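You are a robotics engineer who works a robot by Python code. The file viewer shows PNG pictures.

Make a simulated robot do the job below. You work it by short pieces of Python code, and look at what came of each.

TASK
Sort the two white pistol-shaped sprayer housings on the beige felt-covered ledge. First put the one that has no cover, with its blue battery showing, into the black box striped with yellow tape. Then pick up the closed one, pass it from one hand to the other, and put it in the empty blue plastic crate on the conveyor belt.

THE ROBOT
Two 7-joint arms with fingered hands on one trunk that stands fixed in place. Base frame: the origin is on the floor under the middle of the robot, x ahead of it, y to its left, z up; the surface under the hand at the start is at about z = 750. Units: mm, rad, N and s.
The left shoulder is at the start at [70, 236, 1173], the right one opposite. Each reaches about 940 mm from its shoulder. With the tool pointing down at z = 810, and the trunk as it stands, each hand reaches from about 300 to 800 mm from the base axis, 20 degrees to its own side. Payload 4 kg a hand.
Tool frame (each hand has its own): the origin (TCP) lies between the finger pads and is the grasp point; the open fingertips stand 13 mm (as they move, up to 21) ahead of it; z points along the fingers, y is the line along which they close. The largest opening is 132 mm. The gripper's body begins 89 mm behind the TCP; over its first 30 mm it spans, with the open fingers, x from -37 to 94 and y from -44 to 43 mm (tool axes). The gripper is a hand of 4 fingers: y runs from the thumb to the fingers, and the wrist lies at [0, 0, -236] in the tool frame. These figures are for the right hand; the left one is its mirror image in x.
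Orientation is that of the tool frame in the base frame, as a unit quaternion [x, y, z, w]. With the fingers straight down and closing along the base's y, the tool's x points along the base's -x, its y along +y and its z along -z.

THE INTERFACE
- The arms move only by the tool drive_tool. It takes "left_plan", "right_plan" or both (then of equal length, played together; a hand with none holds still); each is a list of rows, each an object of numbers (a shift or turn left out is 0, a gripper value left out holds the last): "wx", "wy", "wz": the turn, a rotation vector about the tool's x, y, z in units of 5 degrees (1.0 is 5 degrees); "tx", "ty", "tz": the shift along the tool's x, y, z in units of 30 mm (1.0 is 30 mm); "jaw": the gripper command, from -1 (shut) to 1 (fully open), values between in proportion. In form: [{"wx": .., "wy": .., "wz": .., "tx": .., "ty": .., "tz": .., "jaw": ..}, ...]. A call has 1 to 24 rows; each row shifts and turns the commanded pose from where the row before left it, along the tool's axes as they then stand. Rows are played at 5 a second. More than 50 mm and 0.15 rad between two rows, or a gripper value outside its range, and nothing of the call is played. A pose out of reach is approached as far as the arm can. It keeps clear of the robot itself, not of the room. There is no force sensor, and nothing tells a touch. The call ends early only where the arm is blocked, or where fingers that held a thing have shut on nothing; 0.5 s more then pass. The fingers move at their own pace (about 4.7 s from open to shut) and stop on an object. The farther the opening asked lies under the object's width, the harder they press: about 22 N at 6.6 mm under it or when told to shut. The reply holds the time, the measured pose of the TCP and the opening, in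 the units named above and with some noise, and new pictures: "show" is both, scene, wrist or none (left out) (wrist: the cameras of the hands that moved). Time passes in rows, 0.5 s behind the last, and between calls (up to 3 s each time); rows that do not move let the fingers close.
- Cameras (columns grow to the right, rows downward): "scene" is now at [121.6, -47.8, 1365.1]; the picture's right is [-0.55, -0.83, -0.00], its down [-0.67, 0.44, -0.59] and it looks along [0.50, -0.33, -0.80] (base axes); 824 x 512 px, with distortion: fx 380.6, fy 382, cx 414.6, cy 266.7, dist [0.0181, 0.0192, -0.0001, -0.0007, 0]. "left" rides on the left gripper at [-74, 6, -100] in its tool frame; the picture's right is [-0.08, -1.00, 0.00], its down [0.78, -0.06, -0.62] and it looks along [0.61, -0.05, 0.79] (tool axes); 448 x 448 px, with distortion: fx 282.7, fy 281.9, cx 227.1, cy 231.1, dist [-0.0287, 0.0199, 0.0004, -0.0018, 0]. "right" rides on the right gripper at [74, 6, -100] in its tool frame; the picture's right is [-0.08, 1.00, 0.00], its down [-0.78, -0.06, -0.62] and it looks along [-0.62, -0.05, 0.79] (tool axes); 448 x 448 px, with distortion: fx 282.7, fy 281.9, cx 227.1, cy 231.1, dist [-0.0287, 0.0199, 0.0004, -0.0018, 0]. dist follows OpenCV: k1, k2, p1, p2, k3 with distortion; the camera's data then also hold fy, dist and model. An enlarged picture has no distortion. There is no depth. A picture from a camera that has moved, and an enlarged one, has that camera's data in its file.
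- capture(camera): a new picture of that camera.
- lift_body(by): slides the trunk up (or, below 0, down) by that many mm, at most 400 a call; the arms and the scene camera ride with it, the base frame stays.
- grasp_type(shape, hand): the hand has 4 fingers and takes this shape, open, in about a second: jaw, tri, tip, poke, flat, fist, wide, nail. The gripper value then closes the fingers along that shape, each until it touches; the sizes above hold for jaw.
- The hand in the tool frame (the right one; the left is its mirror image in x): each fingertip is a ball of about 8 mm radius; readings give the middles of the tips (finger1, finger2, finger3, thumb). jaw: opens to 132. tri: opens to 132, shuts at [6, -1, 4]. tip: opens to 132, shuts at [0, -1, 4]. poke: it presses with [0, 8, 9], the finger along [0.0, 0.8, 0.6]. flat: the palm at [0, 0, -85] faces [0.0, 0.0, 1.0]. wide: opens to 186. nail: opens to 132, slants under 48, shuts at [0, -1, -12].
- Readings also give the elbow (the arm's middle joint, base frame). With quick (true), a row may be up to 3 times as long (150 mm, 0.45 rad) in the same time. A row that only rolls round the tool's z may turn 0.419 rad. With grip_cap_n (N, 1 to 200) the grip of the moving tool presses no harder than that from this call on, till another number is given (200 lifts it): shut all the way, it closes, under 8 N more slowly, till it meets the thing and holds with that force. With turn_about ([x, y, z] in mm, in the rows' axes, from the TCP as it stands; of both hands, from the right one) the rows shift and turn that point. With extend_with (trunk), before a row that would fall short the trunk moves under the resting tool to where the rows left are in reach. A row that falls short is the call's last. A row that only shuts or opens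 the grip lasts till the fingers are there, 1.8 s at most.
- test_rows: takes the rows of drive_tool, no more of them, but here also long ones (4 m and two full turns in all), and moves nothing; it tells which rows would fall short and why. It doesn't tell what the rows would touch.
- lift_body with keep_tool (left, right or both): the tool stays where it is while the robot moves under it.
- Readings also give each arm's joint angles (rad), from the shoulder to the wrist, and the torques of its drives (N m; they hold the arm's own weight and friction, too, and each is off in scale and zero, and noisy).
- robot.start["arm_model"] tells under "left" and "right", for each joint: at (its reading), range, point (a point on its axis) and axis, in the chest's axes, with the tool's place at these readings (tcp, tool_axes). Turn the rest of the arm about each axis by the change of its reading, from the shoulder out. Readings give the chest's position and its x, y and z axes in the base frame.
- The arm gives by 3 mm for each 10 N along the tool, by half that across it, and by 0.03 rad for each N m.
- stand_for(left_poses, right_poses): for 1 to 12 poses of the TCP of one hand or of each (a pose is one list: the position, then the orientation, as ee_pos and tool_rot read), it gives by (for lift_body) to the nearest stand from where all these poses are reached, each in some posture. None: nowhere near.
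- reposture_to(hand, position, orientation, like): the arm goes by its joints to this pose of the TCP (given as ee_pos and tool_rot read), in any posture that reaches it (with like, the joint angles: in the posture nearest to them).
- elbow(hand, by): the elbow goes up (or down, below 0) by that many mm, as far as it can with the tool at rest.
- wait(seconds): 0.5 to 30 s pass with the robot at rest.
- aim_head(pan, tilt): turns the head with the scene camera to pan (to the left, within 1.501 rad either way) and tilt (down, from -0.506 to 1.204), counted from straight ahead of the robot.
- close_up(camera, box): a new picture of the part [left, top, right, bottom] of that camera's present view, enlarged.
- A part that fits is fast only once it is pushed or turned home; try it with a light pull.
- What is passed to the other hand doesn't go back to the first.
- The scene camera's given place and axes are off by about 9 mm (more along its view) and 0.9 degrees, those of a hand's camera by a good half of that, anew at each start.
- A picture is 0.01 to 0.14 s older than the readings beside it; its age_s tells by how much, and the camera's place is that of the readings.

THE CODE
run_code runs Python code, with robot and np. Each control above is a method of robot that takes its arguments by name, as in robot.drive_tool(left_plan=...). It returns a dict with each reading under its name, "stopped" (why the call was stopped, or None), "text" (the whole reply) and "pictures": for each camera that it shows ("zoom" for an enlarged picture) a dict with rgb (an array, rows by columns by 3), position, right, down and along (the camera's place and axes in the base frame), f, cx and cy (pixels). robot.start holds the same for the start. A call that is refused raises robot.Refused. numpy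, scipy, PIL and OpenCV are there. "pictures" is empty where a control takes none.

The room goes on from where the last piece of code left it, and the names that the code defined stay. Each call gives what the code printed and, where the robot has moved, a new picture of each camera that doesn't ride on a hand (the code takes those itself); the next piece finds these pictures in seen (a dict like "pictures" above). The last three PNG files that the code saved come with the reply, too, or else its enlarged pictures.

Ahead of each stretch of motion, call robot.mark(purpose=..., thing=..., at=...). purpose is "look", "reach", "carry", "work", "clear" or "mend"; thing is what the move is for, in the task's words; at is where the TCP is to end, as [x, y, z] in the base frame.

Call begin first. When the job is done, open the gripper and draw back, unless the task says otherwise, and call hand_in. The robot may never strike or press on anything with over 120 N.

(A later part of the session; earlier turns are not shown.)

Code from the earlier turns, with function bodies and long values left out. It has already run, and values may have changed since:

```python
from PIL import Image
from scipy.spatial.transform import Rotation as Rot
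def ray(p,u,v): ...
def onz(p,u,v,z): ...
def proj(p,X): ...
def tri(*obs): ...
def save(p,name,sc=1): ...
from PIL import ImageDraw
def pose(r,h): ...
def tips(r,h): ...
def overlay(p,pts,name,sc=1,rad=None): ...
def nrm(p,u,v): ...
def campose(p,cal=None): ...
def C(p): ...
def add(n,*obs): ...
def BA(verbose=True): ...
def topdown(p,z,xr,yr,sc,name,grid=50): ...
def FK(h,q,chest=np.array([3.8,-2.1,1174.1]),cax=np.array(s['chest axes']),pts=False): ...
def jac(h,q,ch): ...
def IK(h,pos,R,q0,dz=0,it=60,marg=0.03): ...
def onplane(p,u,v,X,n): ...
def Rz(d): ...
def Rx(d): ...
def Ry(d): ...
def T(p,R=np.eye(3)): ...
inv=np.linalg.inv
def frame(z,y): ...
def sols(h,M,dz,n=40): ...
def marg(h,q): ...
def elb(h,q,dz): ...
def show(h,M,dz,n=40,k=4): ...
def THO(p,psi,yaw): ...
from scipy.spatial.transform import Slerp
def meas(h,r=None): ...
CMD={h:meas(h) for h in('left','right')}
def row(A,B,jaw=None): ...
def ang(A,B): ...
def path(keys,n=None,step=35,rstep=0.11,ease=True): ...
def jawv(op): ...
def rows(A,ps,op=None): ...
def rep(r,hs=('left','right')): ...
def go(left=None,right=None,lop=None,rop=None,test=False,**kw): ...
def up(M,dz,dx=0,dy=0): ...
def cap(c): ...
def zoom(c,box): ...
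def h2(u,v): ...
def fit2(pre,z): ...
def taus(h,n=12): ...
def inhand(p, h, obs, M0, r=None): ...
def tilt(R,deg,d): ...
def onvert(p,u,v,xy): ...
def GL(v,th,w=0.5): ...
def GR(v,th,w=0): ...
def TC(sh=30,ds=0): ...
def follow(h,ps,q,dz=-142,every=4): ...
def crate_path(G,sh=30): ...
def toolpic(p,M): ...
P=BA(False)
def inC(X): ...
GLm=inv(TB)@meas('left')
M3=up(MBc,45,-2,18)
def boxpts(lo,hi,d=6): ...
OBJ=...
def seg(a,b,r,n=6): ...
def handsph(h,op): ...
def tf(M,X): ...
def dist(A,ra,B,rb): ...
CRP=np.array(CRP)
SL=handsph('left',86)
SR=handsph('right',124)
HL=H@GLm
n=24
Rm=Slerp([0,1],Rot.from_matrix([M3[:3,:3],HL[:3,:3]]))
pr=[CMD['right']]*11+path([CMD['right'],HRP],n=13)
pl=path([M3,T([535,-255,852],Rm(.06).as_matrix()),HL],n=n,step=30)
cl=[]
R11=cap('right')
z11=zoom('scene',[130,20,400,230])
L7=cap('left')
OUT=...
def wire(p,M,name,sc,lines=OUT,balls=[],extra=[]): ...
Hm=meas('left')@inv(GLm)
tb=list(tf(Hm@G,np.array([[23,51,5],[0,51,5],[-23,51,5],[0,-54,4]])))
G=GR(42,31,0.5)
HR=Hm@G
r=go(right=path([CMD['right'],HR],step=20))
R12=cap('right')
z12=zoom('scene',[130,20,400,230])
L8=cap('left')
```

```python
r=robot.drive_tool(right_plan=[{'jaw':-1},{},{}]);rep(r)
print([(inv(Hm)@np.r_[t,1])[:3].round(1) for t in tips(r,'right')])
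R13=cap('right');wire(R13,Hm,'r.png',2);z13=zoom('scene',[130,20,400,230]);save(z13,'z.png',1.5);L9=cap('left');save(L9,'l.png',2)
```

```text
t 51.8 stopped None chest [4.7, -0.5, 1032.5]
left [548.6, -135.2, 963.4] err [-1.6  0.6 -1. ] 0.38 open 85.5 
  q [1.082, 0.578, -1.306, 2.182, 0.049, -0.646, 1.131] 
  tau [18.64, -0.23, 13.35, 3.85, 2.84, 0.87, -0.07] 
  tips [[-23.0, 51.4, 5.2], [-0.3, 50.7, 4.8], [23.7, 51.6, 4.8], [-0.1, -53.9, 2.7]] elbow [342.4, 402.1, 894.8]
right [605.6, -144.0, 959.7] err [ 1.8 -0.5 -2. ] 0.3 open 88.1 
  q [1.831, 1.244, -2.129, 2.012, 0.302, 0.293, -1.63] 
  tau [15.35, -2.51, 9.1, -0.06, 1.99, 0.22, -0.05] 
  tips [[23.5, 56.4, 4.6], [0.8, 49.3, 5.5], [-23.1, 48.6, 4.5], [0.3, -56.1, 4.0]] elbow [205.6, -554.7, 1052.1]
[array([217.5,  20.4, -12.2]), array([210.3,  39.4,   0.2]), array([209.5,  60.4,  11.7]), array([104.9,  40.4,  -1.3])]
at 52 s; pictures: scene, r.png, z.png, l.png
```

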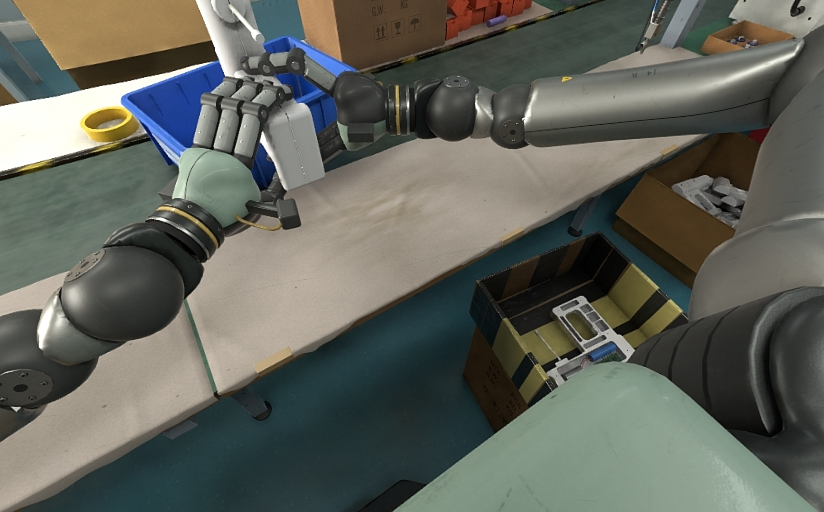

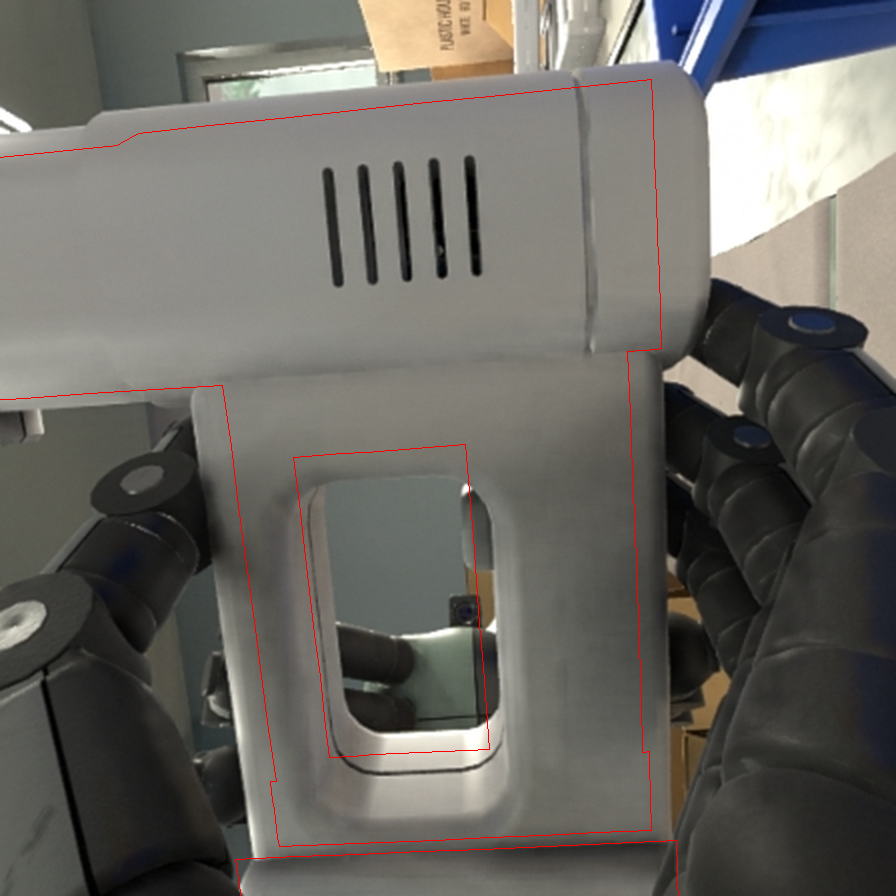

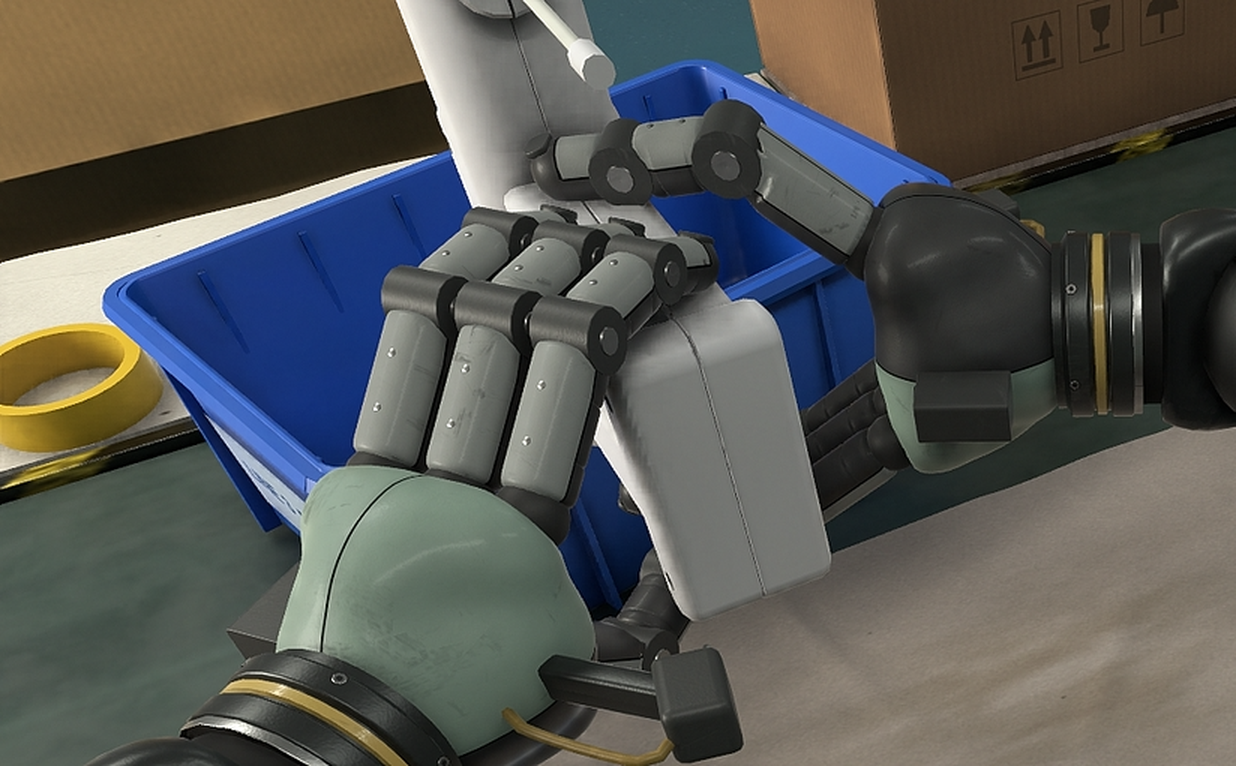

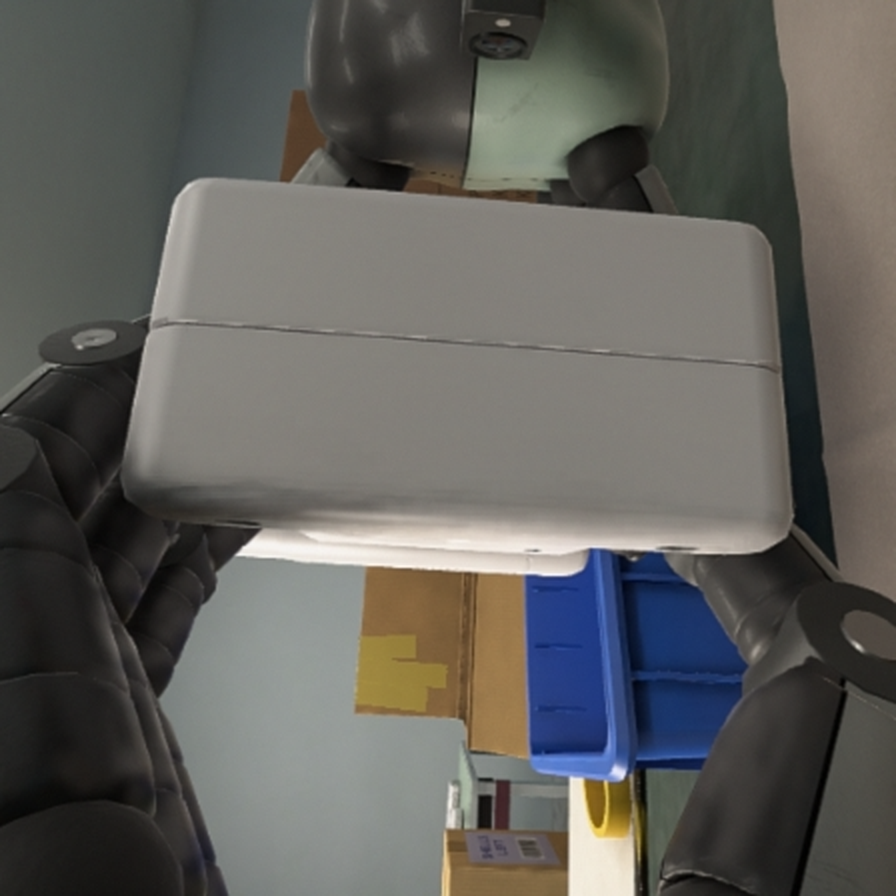

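```python
Hm=meas('left')@inv(GLm);GRm=inv(Hm)@meas('right');print(GRm)
A0=CMD['left'];LE=T([500,40,975],A0[:3,:3])
pl=path([A0,A0@T([0,0,-75]),LE],step=30)
S116=handsph('left',118);print([round(dist(tf(Hm,OBJ),0,tf(M,S116),S116[:,3])) for M in [A0]+pl])
go(left=pl,test=True)
robot.mark(purpose='clear',thing='closed sprayer housing, now in the right hand',at=[float(x) for x in LE[:3,3]])
r=robot.drive_tool(left_plan=[{'jaw':jawv(118)}]+rows(A0,pl));CMD['left']=LE;rep(r)
R14=cap('right');Hn=meas('right')@inv(GRm);wire(R14,Hn,'r.png',2);z14=zoom('scene',[130,0,400,210]);wire(z14,Hn,'z.png',1.5);L10=cap('left');wire(L10,Hn,'l.png',2);r14=r
```

```text
[[  0.004   1.     -0.001 160.561]
 [ -0.858   0.003  -0.513  42.799]
 [ -0.513   0.003   0.858  -4.293]
 [  0.      0.      0.      1.   ]]
[-2, 4, 10, 13, 25, 45, 69, 96, 118, 130]
every row is in reach
left fingertips at the last pose, as now bent (base frame): [[483.0, 23.0, 1027.0], [501.0, 37.0, 1027.0], [519.0, 52.0, 1027.0], [500.0, 39.0, 922.0]]
t 56.1 stopped None chest [3.0, -1.0, 1032.2]
left [499.2, 41.3, 975.5] err [-0.8  1.3  0.5] 0.41 open 117.1 
  q [1.009, 1.227, -1.206, 2.494, 0.047, -0.332, 1.306] 
  tau [10.91, 4.07, 9.1, 3.41, 2.25, 0.31, -0.14] 
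  tips [[-23.3, 67.4, 5.8], [-0.5, 66.5, 4.8], [23.0, 67.3, 4.9], [0.2, -68.7, 3.4]] elbow [197.1, 552.0, 966.6]
right [604.9, -142.6, 960.0] err [ 1.1  0.9 -1.7] 0.13 open 88.3 
  q [1.829, 1.244, -2.129, 2.009, 0.302, 0.295, -1.635] 
  tau [17.13, -2.45, 10.88, -0.26, 3.01, 0.17, -0.06] 
  tips [[23.5, 56.4, 4.6], [0.3, 50.2, 4.9], [-23.5, 50.6, 4.9], [-0.4, -54.3, 3.6]] elbow [205.6, -554.7, 1052.1]
at 56 s; pictures: scene, r.png, z.png, l.png
```

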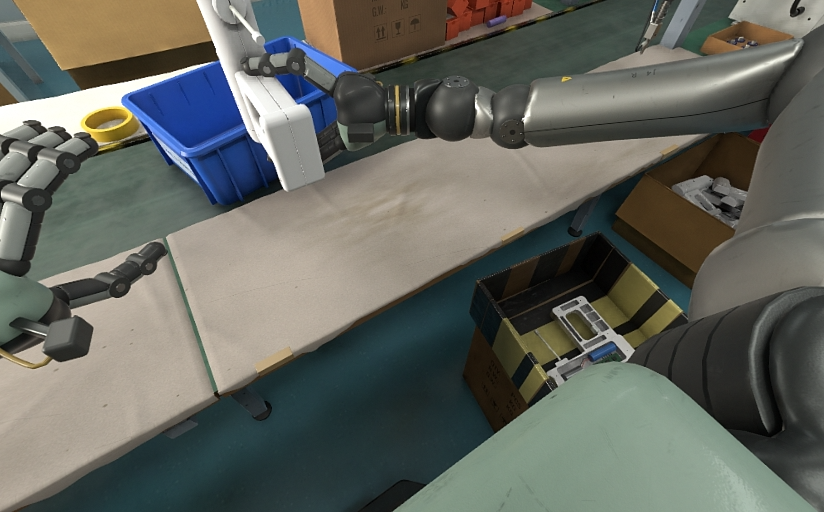

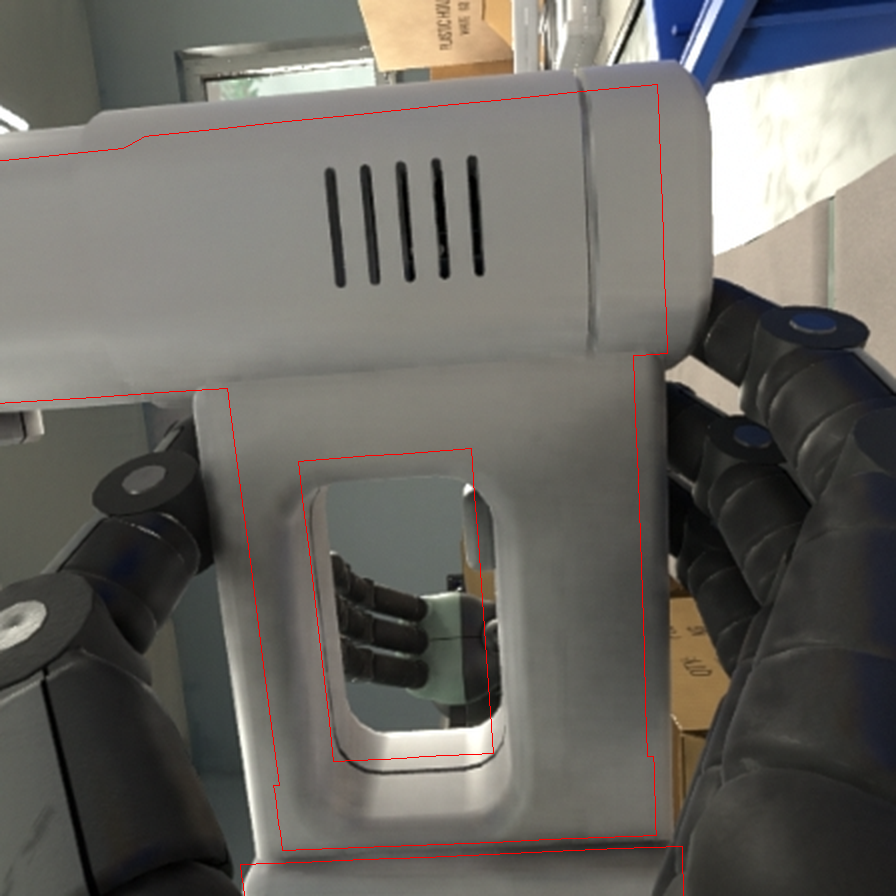

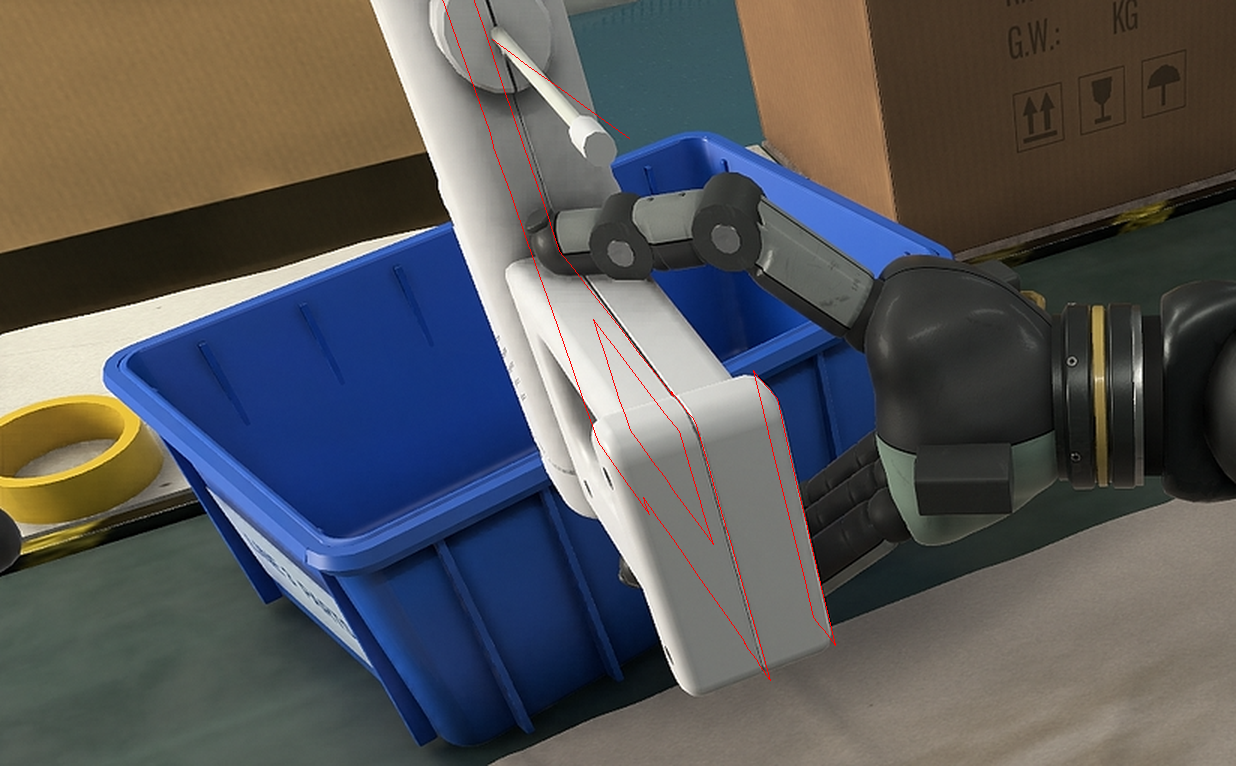

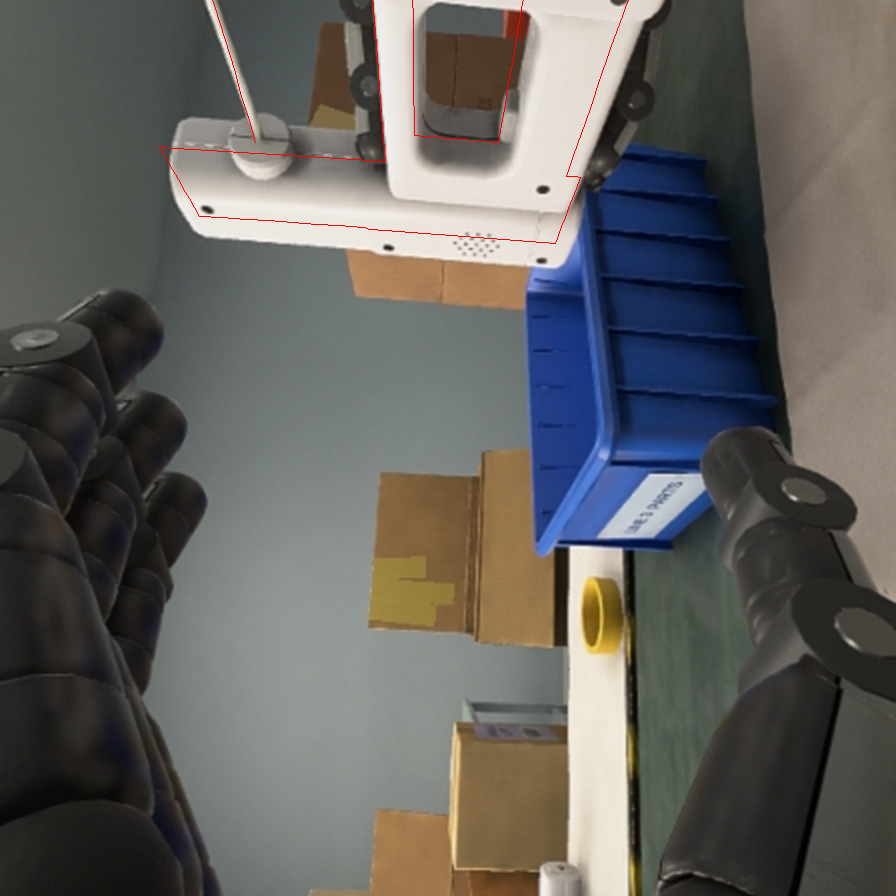

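```python
CR=T([866.5,-169,750.5],Rz(14.4))
def lift(MC,dz,deg):
    ax=CR[:3,1];c=CR[:3,3]+[0,0,27];return T([0,0,dz])@T(c,Rot.from_rotvec(-ax*np.radians(deg)).as_matrix())@T(-c)@MC
SH=32
MC=TC(SH,1)@GRm;HOV=lift(MC,155,6)
A0=CMD['right'];Rm=Slerp([0,1],Rot.from_matrix([A0[:3,:3],HOV[:3,:3]]))
pr=path([A0,T([740,-170,985],Rm(.6).as_matrix()),HOV],step=25,rstep=.1);print(len(pr))
SR=handsph('right',88);cw=tf(CR,CRP);lw=tf(meas('left'),S116)
dn=[lift(MC,110,4),lift(MC,60,2),lift(MC,25,1),lift(MC,0,0)]
for M in pr[1::2]+dn:
    o=tf(M@inv(GRm),OBJ);rr=tf(M,SR)
    print(M[:3,3].round(),'obj-L',round(dist(o,0,lw,S116[:,3])),'obj-crate',round(dist(o,0,cw,0)),'R-crate',round(dist(rr,SR[:,3],cw,0)),'low',round(o[:,2].min()))
go(right=pr[1::2]+[pr[-1]]+dn,test=True)
q=follow('right',pr,np.array(r['right_joint angles']));follow('right',dn,q,every=1)
```

```text
18
[ 615. -147.  969.] obj-L 130 obj-crate 68 R-crate 105 low 916
[ 638. -152.  978.] obj-L 135 obj-crate 63 R-crate 95 low 921
[ 665. -158.  983.] obj-L 146 obj-crate 59 R-crate 85 low 921
[ 696. -163.  985.] obj-L 153 obj-crate 60 R-crate 79 low 921
[ 729. -168.  985.] obj-L 166 obj-crate 61 R-crate 68 low 922
[ 766. -174.  982.] obj-L 189 obj-crate 67 R-crate 61 low 922
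[ 809. -179.  970.] obj-L 227 obj-crate 55 R-crate 63 low 915
[ 858. -184.  951.] obj-L 274 obj-crate 34 R-crate 86 low 904
[ 889. -188.  938.] obj-L 303 obj-crate 34 R-crate 93 low 897
[ 889. -187.  893.] obj-L 301 obj-crate 16 R-crate 64 low 855
[ 889. -187.  842.] obj-L 306 obj-crate 12 R-crate 35 low 808
[ 889. -187.  807.] obj-L 314 obj-crate 9 R-crate 16 low 775
[ 890. -187.  781.] obj-L 322 obj-crate 8 R-crate 7 low 751
right hand would fall short: row 14 (row 14: joint 3 at its end (1 is at the shoulder); short by 17.0 mm and 0.017 rad; another posture of the arm reaches the last pose; with extend_with the robot looks for a place from which the rows are in reach)
right fingertips at the last pose, as now bent (base frame): [[926.0, -236.0, 788.0], [906.0, -235.0, 777.0], [887.0, -240.0, 765.0], [879.0, -134.0, 778.0]]
   0 [ 607. -145.  964.] [ 1.86  1.24 -2.13  2.    0.25  0.3  -1.64] 0.0 [ 207. -555. 1056.]
   4 [ 651. -155.  981.] [ 2.08  1.12 -2.13  1.85 -0.11  0.37 -1.76] 0.0 [ 231. -536. 1104.]
   8 [ 712. -166.  985.] [ 2.21  0.86 -2.19  1.6  -0.36  0.44 -1.93] 0.0 [ 277. -483. 1165.]
   12 [ 787. -176.  977.] [ 2.23  0.53 -2.33  1.26 -0.48  0.52 -2.13] 0.0 [ 330. -391. 1206.]
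   16 [ 879. -186.  943.] [ 2.03  0.13 -2.55  0.67 -0.5   0.68 -2.3 ] 0.1 [ 393. -265. 1162.]
   17 [ 889. -188.  938.] [ 1.97  0.08 -2.57  0.54 -0.54  0.72 -2.35] 0.0 [ 401. -246. 1142.]
   0 [ 889. -187.  893.] [ 1.89  0.07 -2.57  0.5  -0.53  0.71 -2.36] 0.1 [ 409. -242. 1117.]
   1 [ 889. -187.  842.] [ 1.78  0.04 -2.57  0.4  -0.54  0.73 -2.39] 0.1 [ 416. -231. 1079.]
   2 [ 889. -187.  807.] [ 1.67 -0.01 -2.57  0.24 -0.55  0.77 -2.44] 0.7 [ 419. -215. 1040.]
   3 [ 890. -187.  781.] [ 1.59 -0.04 -2.57  0.14 -0.56  0.8  -2.46] 5.7 [ 417. -205. 1013.]
at 56 s; pictures: scene
```

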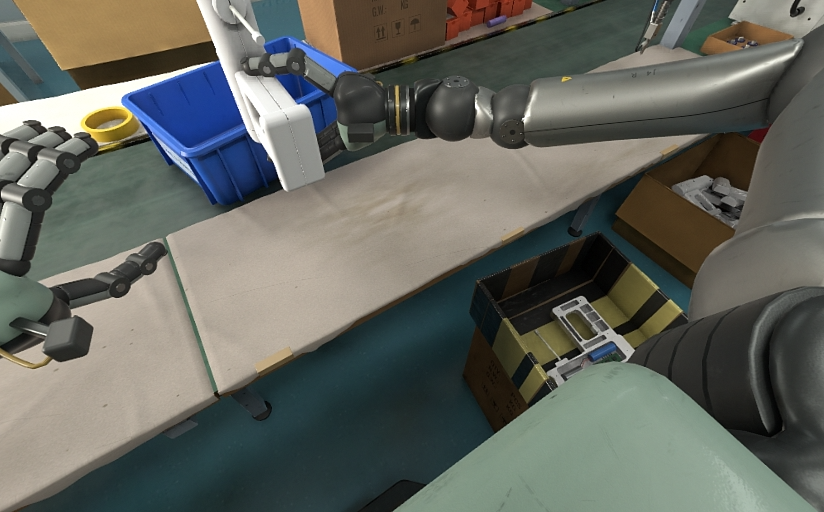

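```python
def final(sh,ds,deg):
    M=lift(TC(sh,ds)@GRm,0,deg);low=tf(M@inv(GRm),OBJ)[:,2].min();return up(M,751-low)
for sh,ds,deg in[(38,1,0),(38,0,0),(38,-1,0),(38,1,1),(38,0,1),(38,2,1.5),(38,2,2)]:
    MC=final(sh,ds,deg);HOV=lift(MC,155,5)
    pr=path([A0,T([740,-165,985],Rm(.6).as_matrix()),HOV],n=10)
    dn=[lift(MC,110,3.5),lift(MC,60,2),lift(MC,25,1),lift(MC,10,.3),MC]
    o=tf(MC@inv(GRm),OBJ);rr=tf(MC,SR)
    q,e=IK('right',MC[:3,3],MC[:3,:3],[1.78,0.04,-2.57,0.4,-0.54,0.73,-2.39],-142,marg=0)
    print(sh,ds,deg,MC[:3,3].round(1),'obj',round(dist(o,0,cw,0),1),'hand',round(dist(rr,SR[:,3],cw,0),1),q.round(2),round(e,1),robot.test_rows(right_plan=rows(A0,pr+dn))['text'].split('\n')[0][:150])
```

```text
38 1 0 [ 888.  -181.6  781.3] obj 7.5 hand 6.9 [ 1.6  -0.04 -2.57  0.16 -0.56  0.78 -2.45] 4.0 right hand would fall short: row 15 (row 15: joint 3 at its end (1 is at the shoulder); short by 11.0 mm and 0.017 rad; another posture of the arm rea
38 0 0 [ 887.  -181.9  781.3] obj 8.5 hand 6.0 [ 1.61 -0.03 -2.57  0.19 -0.56  0.77 -2.44] 2.6 right hand would fall short: row 15 (row 15: joint 3 at its end (1 is at the shoulder); short by 11.0 mm and 0.0 rad; another posture of the arm reach
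38 -1 0 [ 886.1 -182.1  781.3] obj 7.5 hand 5.0 [ 1.63 -0.02 -2.57  0.24 -0.55  0.75 -2.43] 1.6 every row is in reach
38 1 1 [ 887.9 -181.6  783.1] obj 7.9 hand 5.5 [ 1.65  0.   -2.57  0.29 -0.52  0.72 -2.4 ] 0.1 every row is in reach
38 0 1 [ 887.  -181.9  783.1] obj 8.8 hand 4.6 [ 1.68  0.02 -2.57  0.35 -0.5   0.69 -2.38] 0.1 every row is in reach
38 2 1.5 [ 888.9 -181.4  784. ] obj 7.2 hand 5.7 [ 1.68  0.02 -2.57  0.35 -0.49  0.68 -2.38] 0.1 every row is in reach
38 2 2 [ 888.8 -181.4  784.9] obj 7.0 hand 5.1 [ 1.69  0.04 -2.54  0.39 -0.5   0.65 -2.39] 0.0 every row is in reach
at 56 s; pictures: scene
```

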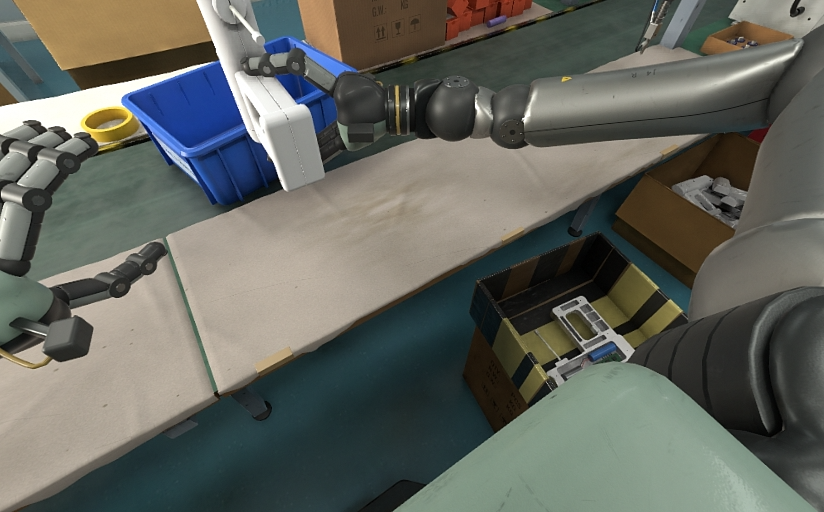

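```python
MC=final(34,1.5,1.5);HOV=lift(MC,150,5)
Rm=Slerp([0,1],Rot.from_matrix([A0[:3,:3],HOV[:3,:3]]))
pr=path([A0,T([740,-166,985],Rm(.6).as_matrix()),HOV],step=25,rstep=.1)
robot.mark(purpose='carry',thing='closed sprayer housing, to the blue plastic crate',at=[float(x) for x in MC[:3,3]])
r=go(right=pr);r15=r
def rect(a,b,z): return [(a,b,z),(a,-b,z),(-a,-b,z),(-a,b,z),(a,b,z)]
CRL=[rect(106,166,122),rect(96,156,0)]
R15=cap('right');Hn=meas('right')@inv(GRm);ex=[(CR,CRL,(255,255,0))]
wire(R15,Hn,'r.png',2,extra=ex);z15=zoom('scene',[110,0,380,210]);wire(z15,Hn,'z.png',1.5,extra=ex);L11=zoom('left',[180,50,410,280]);wire(L11,Hn,'l.png',2,extra=ex)
```

```text
t 60.8 stopped None chest [3.7, -0.0, 1032.9]
right [890.5, -185.7, 935.8] err [ 1.7 -0.2  0.2] 0.25 open 88.1 
  q [1.957, 0.11, -2.405, 0.545, -0.677, 0.627, -2.505] 
  tau [29.72, -0.4, 3.39, -7.92, 1.38, -0.45, -0.01] 
  tips [[23.5, 56.4, 4.6], [0.3, 50.2, 4.9], [-23.5, 50.6, 4.9], [-0.4, -54.3, 3.6]] elbow [400.5, -252.8, 1139.7]
at 61 s; pictures: scene, r.png, z.png, l.png
```

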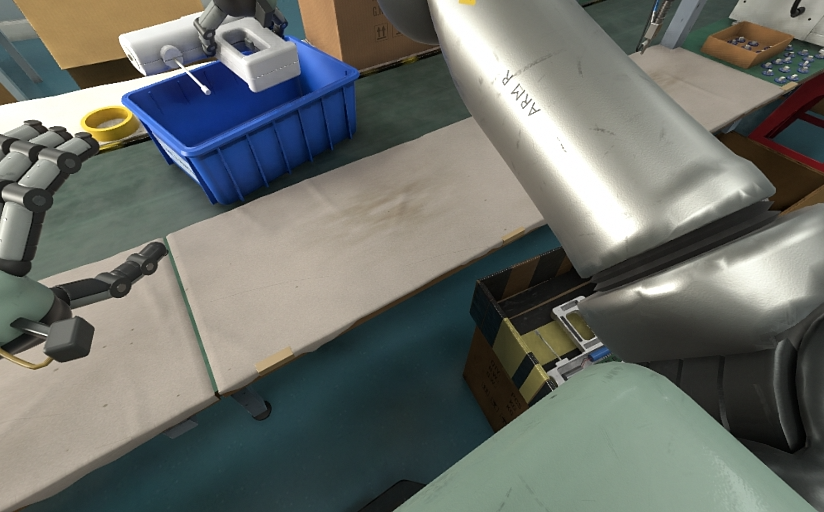

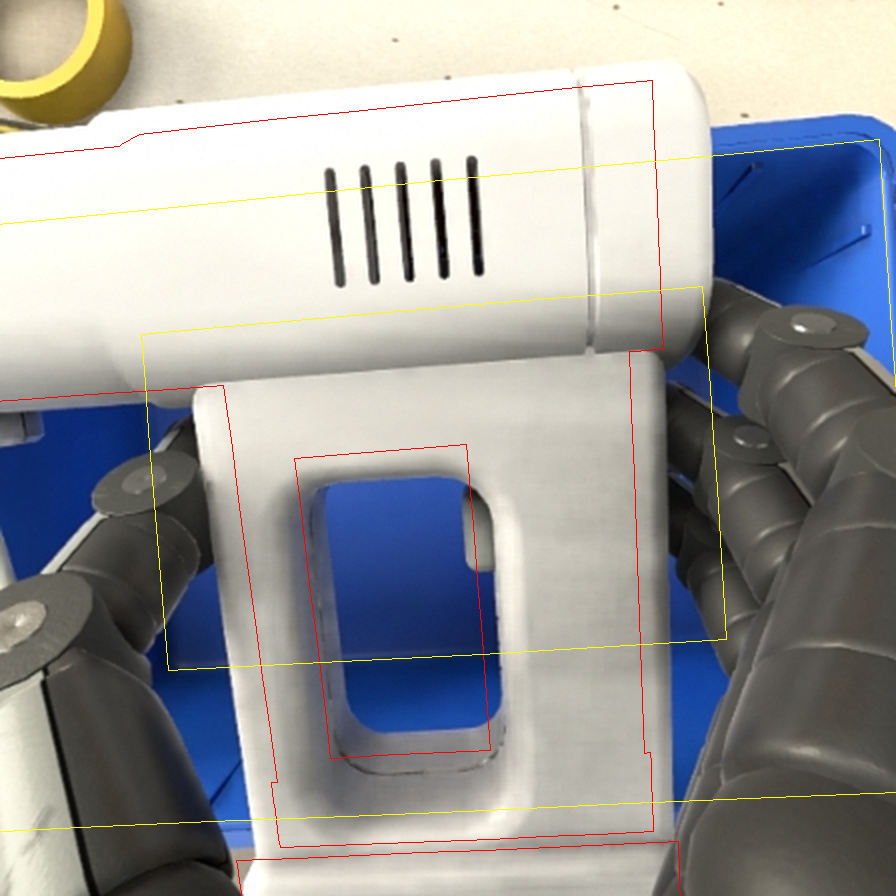

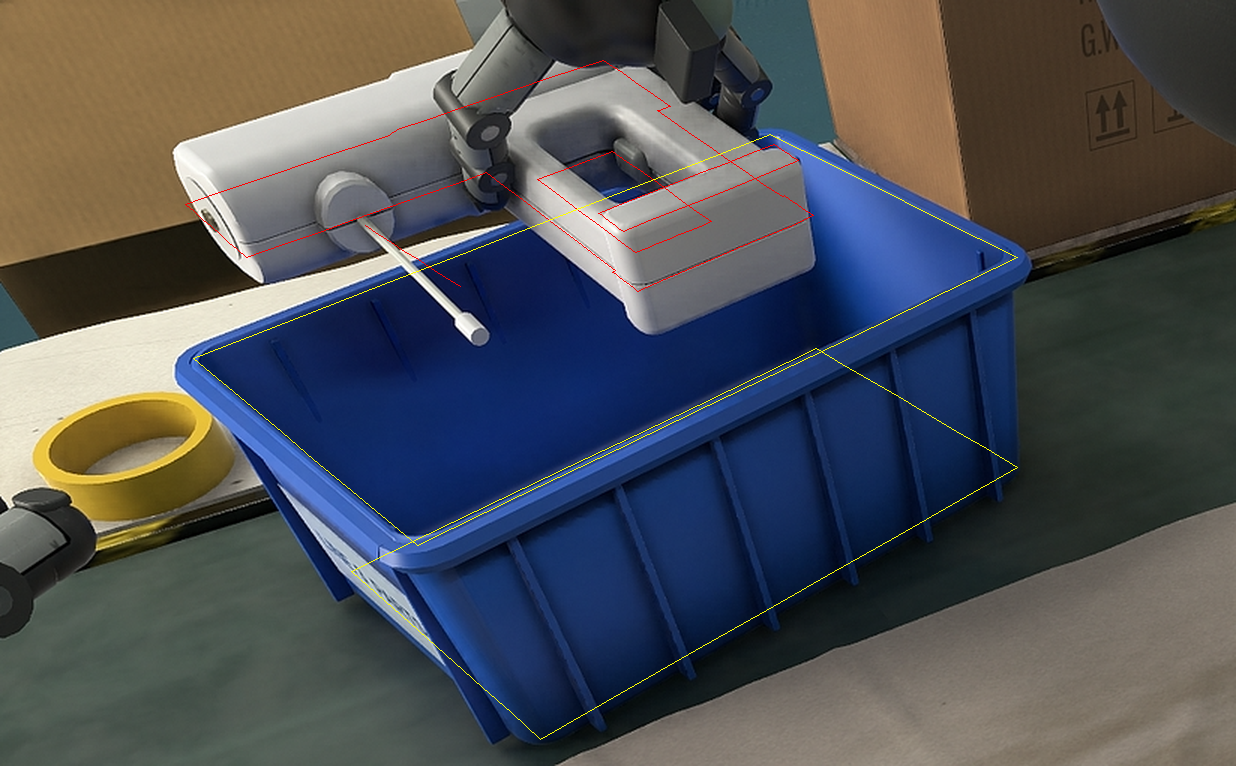

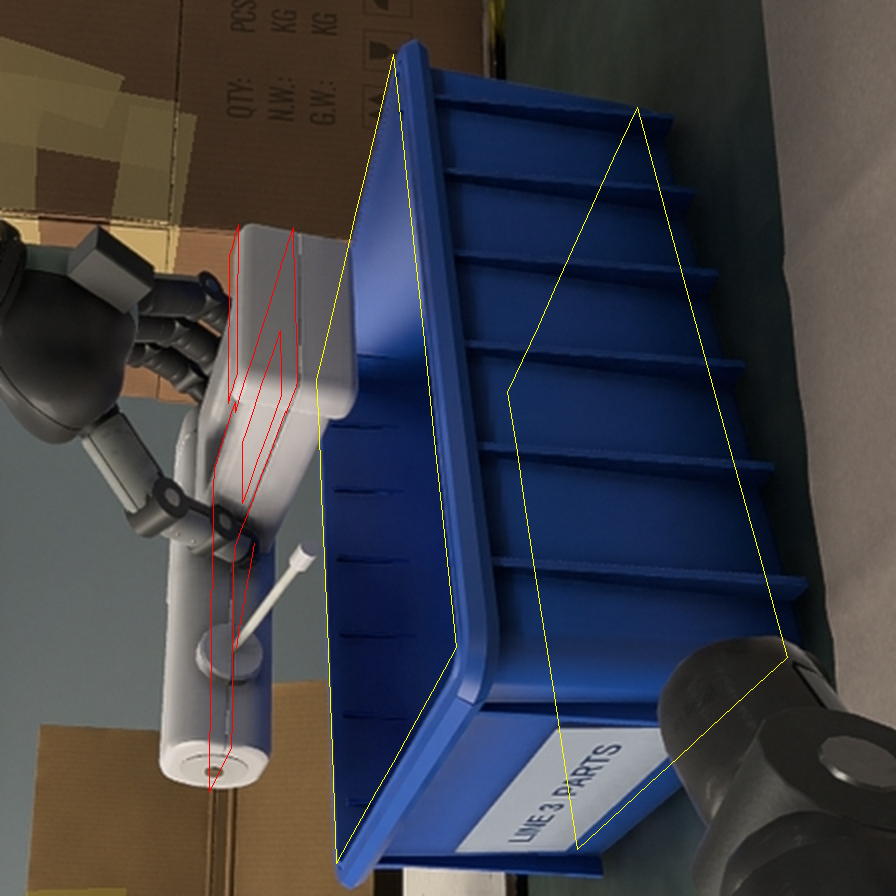

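```python
print([inC(onz(C(R15),*h2(u,v),867.5)) for u,v in[(759,167),(867,232)]],inC(P['cr1']),inC(P['cr3']))
MCc=up(MC,-0.5,-1.3,0)
pr=path([CMD['right'],lift(MCc,100,3),lift(MCc,50,1.3),lift(MCc,3,0)],step=18)+[MCc]
t=robot.test_rows(right_plan=rows(CMD['right'],pr))['text'];print(t)
assert t.startswith('every row')
r=go(right=pr);r16=r
R16=cap('right');Hn=meas('right')@inv(GRm);print(inv(CR)@Hn,'low',tf(Hn,OBJ)[:,2].min())
wire(R16,Hn,'r.png',2,extra=ex);z16=zoom('scene',[110,0,380,210]);wire(z16,Hn,'z.png',1.5,extra=ex);L12=zoom('left',[180,50,410,280]);wire(L12,Hn,'l.png',2,lines=[],extra=ex)
```

```text
[array([ 103.3, -130.2,  117. ]), array([  78.5, -163.7,  117. ])] [ 105.9 -129.4  116.3] [  79.8 -164.2  116.6]
every row is in reach
right fingertips at the last pose, as now bent (base frame): [[925.0, -234.0, 791.0], [904.0, -233.0, 779.0], [886.0, -238.0, 766.0], [878.0, -131.0, 780.0]]
t 64.3 stopped None chest [3.7, 0.1, 1032.9]
right [889.2, -186.0, 783.8] err [ 1.1 -0.6  0.3] 0.23 open 88.1 
  q [1.702, 0.056, -2.482, 0.408, -0.555, 0.627, -2.459] 
  tau [31.91, -0.55, 2.28, -8.08, 1.13, -0.42, 0.06] 
  tips [[23.5, 56.4, 4.6], [0.3, 50.2, 4.9], [-23.5, 50.6, 4.9], [-0.4, -54.3, 3.6]] elbow [417.4, -234.5, 1051.3]
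[[  0.004  -1.      0.027  60.088]
 [ -1.     -0.004   0.001 138.605]
 [ -0.001  -0.027  -1.     30.359]
 [  0.      0.      0.      1.   ]] low 750.6092791394615
at 64 s; pictures: scene, r.png, z.png, l.png
```

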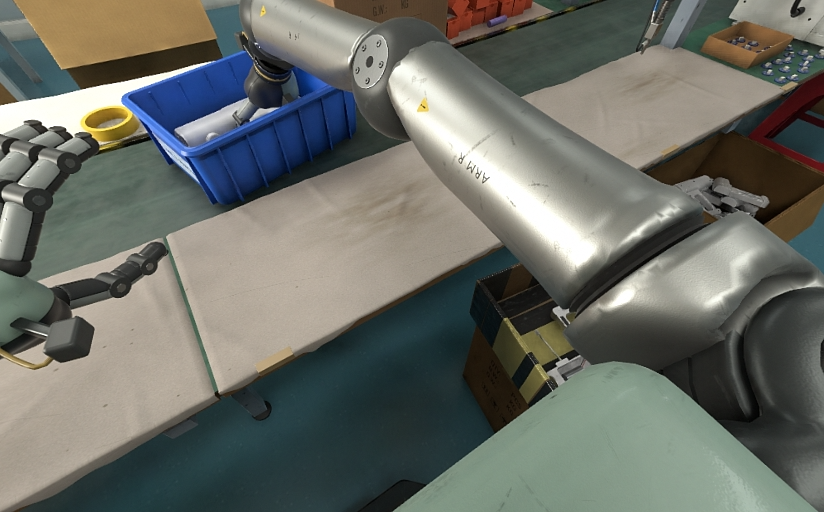

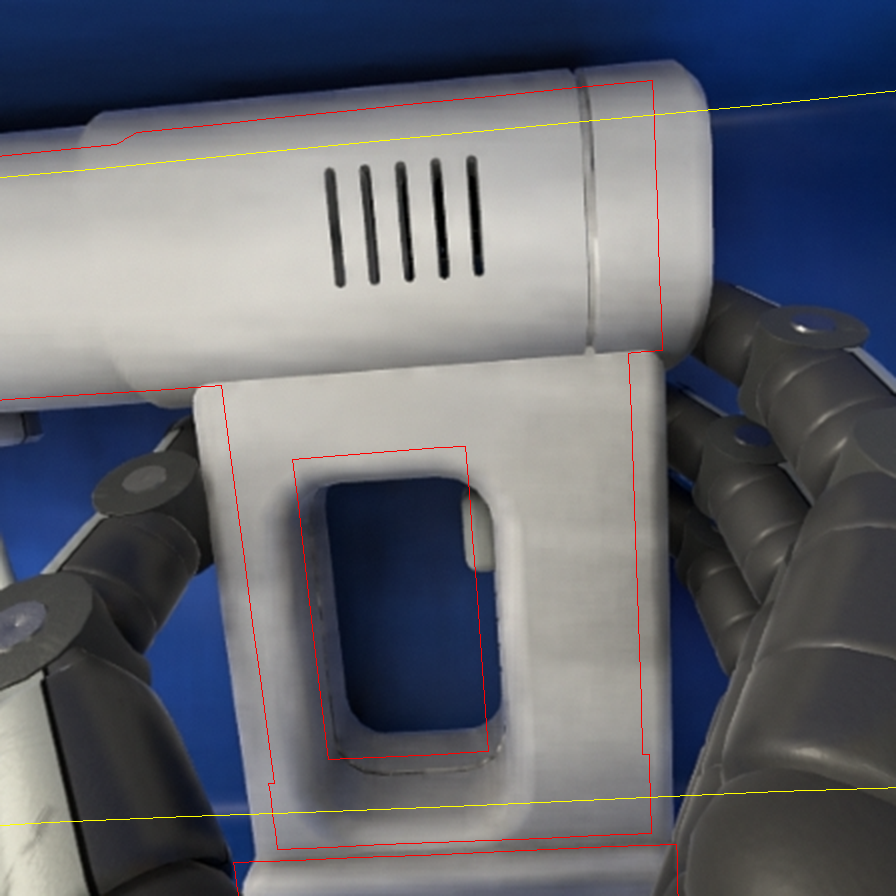

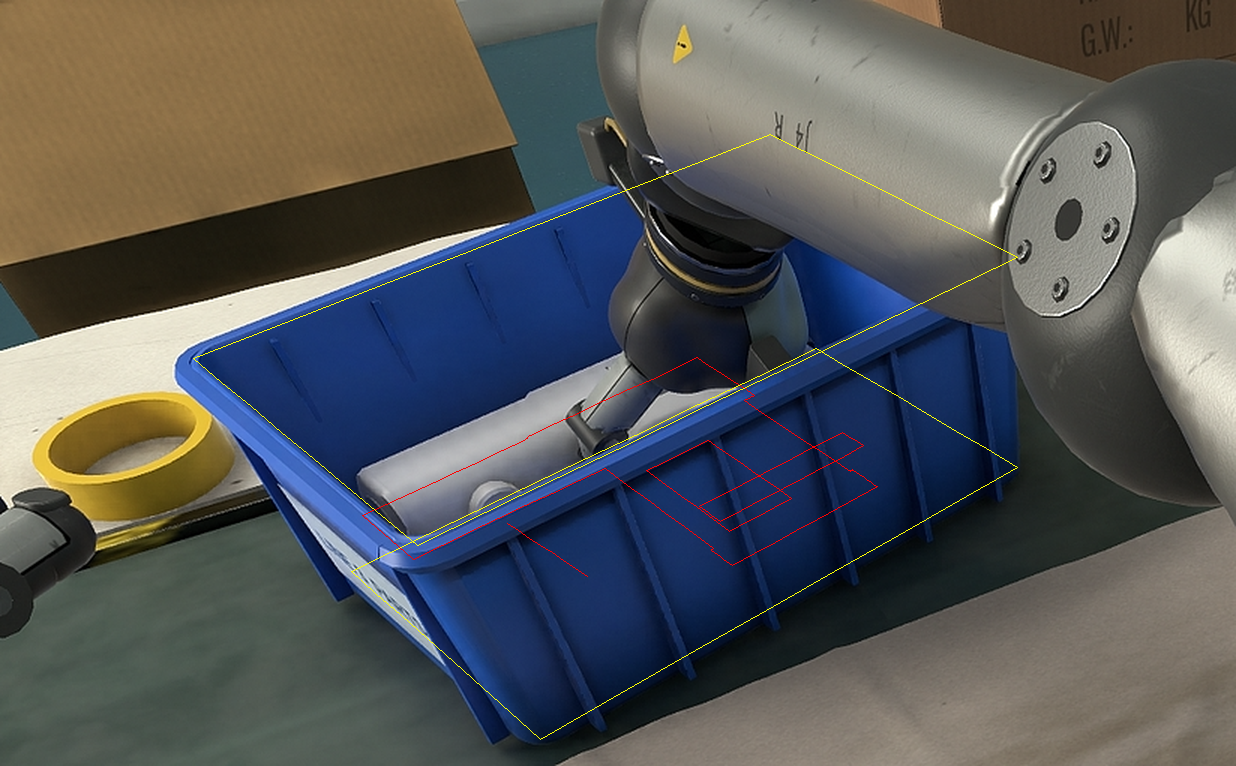

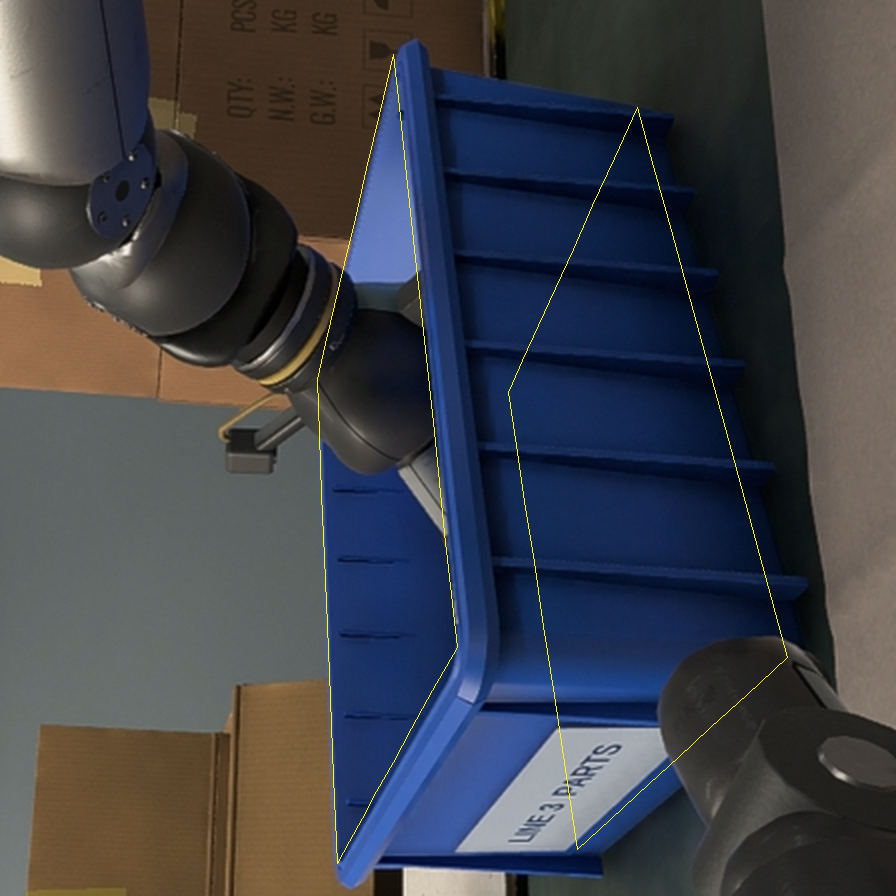

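```python
A0=CMD['right'];E=up(lift(MCc,215,12),0,-110,-70)
pr=path([A0,up(lift(MCc,45,1.5),0,-4,-1),up(lift(MCc,140,6),0,-35,-12),E],step=26)
S120=handsph('right',120)
print([(round(dist(tf(M,S120),S120[:,3],cw,0)),round(dist(tf(M,S120),S120[:,3],tf(Hn,OBJ),0))) for M in [A0]+pr])
t=robot.test_rows(right_plan=rows(A0,pr))['text'];print(t);assert t.startswith('every row')
robot.mark(purpose='clear',thing='closed sprayer housing, in the blue plastic crate',at=[float(x) for x in E[:3,3]])
r=robot.drive_tool(right_plan=[{'jaw':jawv(120)}]+rows(A0,pr));CMD['right']=E;rep(r)
R17=cap('right');save(R17,'r.png',2);z17=zoom('scene',[110,0,380,210]);wire(z17,Hn,'z.png',1.5,lines=[],extra=ex);save(zoom('scene',[440,220,720,450]),'l.png',1.3)
```

```text
[(4, 4), (6, 4), (13, 5), (23, 21), (41, 39), (56, 60), (62, 82), (66, 101), (69, 115), (72, 131), (78, 148), (88, 164), (97, 177), (102, 184)]
every row is in reach
right fingertips at the last pose, as now bent (base frame): [[811.0, -305.0, 1014.0], [793.0, -303.0, 998.0], [778.0, -307.0, 981.0], [767.0, -201.0, 999.0]]
t 69.4 stopped None chest [3.9, -0.4, 1031.4]
left [499.1, 41.1, 975.6] err [-0.9  1.1  0.6] 0.38 open 117.1 
  q [1.012, 1.227, -1.204, 2.496, 0.044, -0.337, 1.309] 
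  tau [10.43, 5.13, 9.36, 2.62, 2.22, 0.47, -0.22] 
  tips [[-23.3, 67.4, 5.8], [-0.5, 66.5, 4.8], [23.0, 67.3, 4.9], [0.2, -68.7, 3.4]] elbow [198.2, 553.3, 965.0]
right [778.0, -257.0, 1000.1] err [ 1.5 -1.2 -1.8] 0.17 open 120.2 
  q [2.323, 0.639, -2.257, 1.407, -0.757, 0.218, -2.492] 
  tau [21.78, -5.05, 7.88, -5.09, 1.25, -0.45, -0.1] 
  tips [[23.0, 68.5, 5.7], [0.6, 68.4, 5.2], [-22.0, 68.0, 5.2], [0.0, -69.7, 3.0]] elbow [301.7, -423.9, 1214.6]
at 69 s; pictures: scene, r.png, z.png, l.png
```

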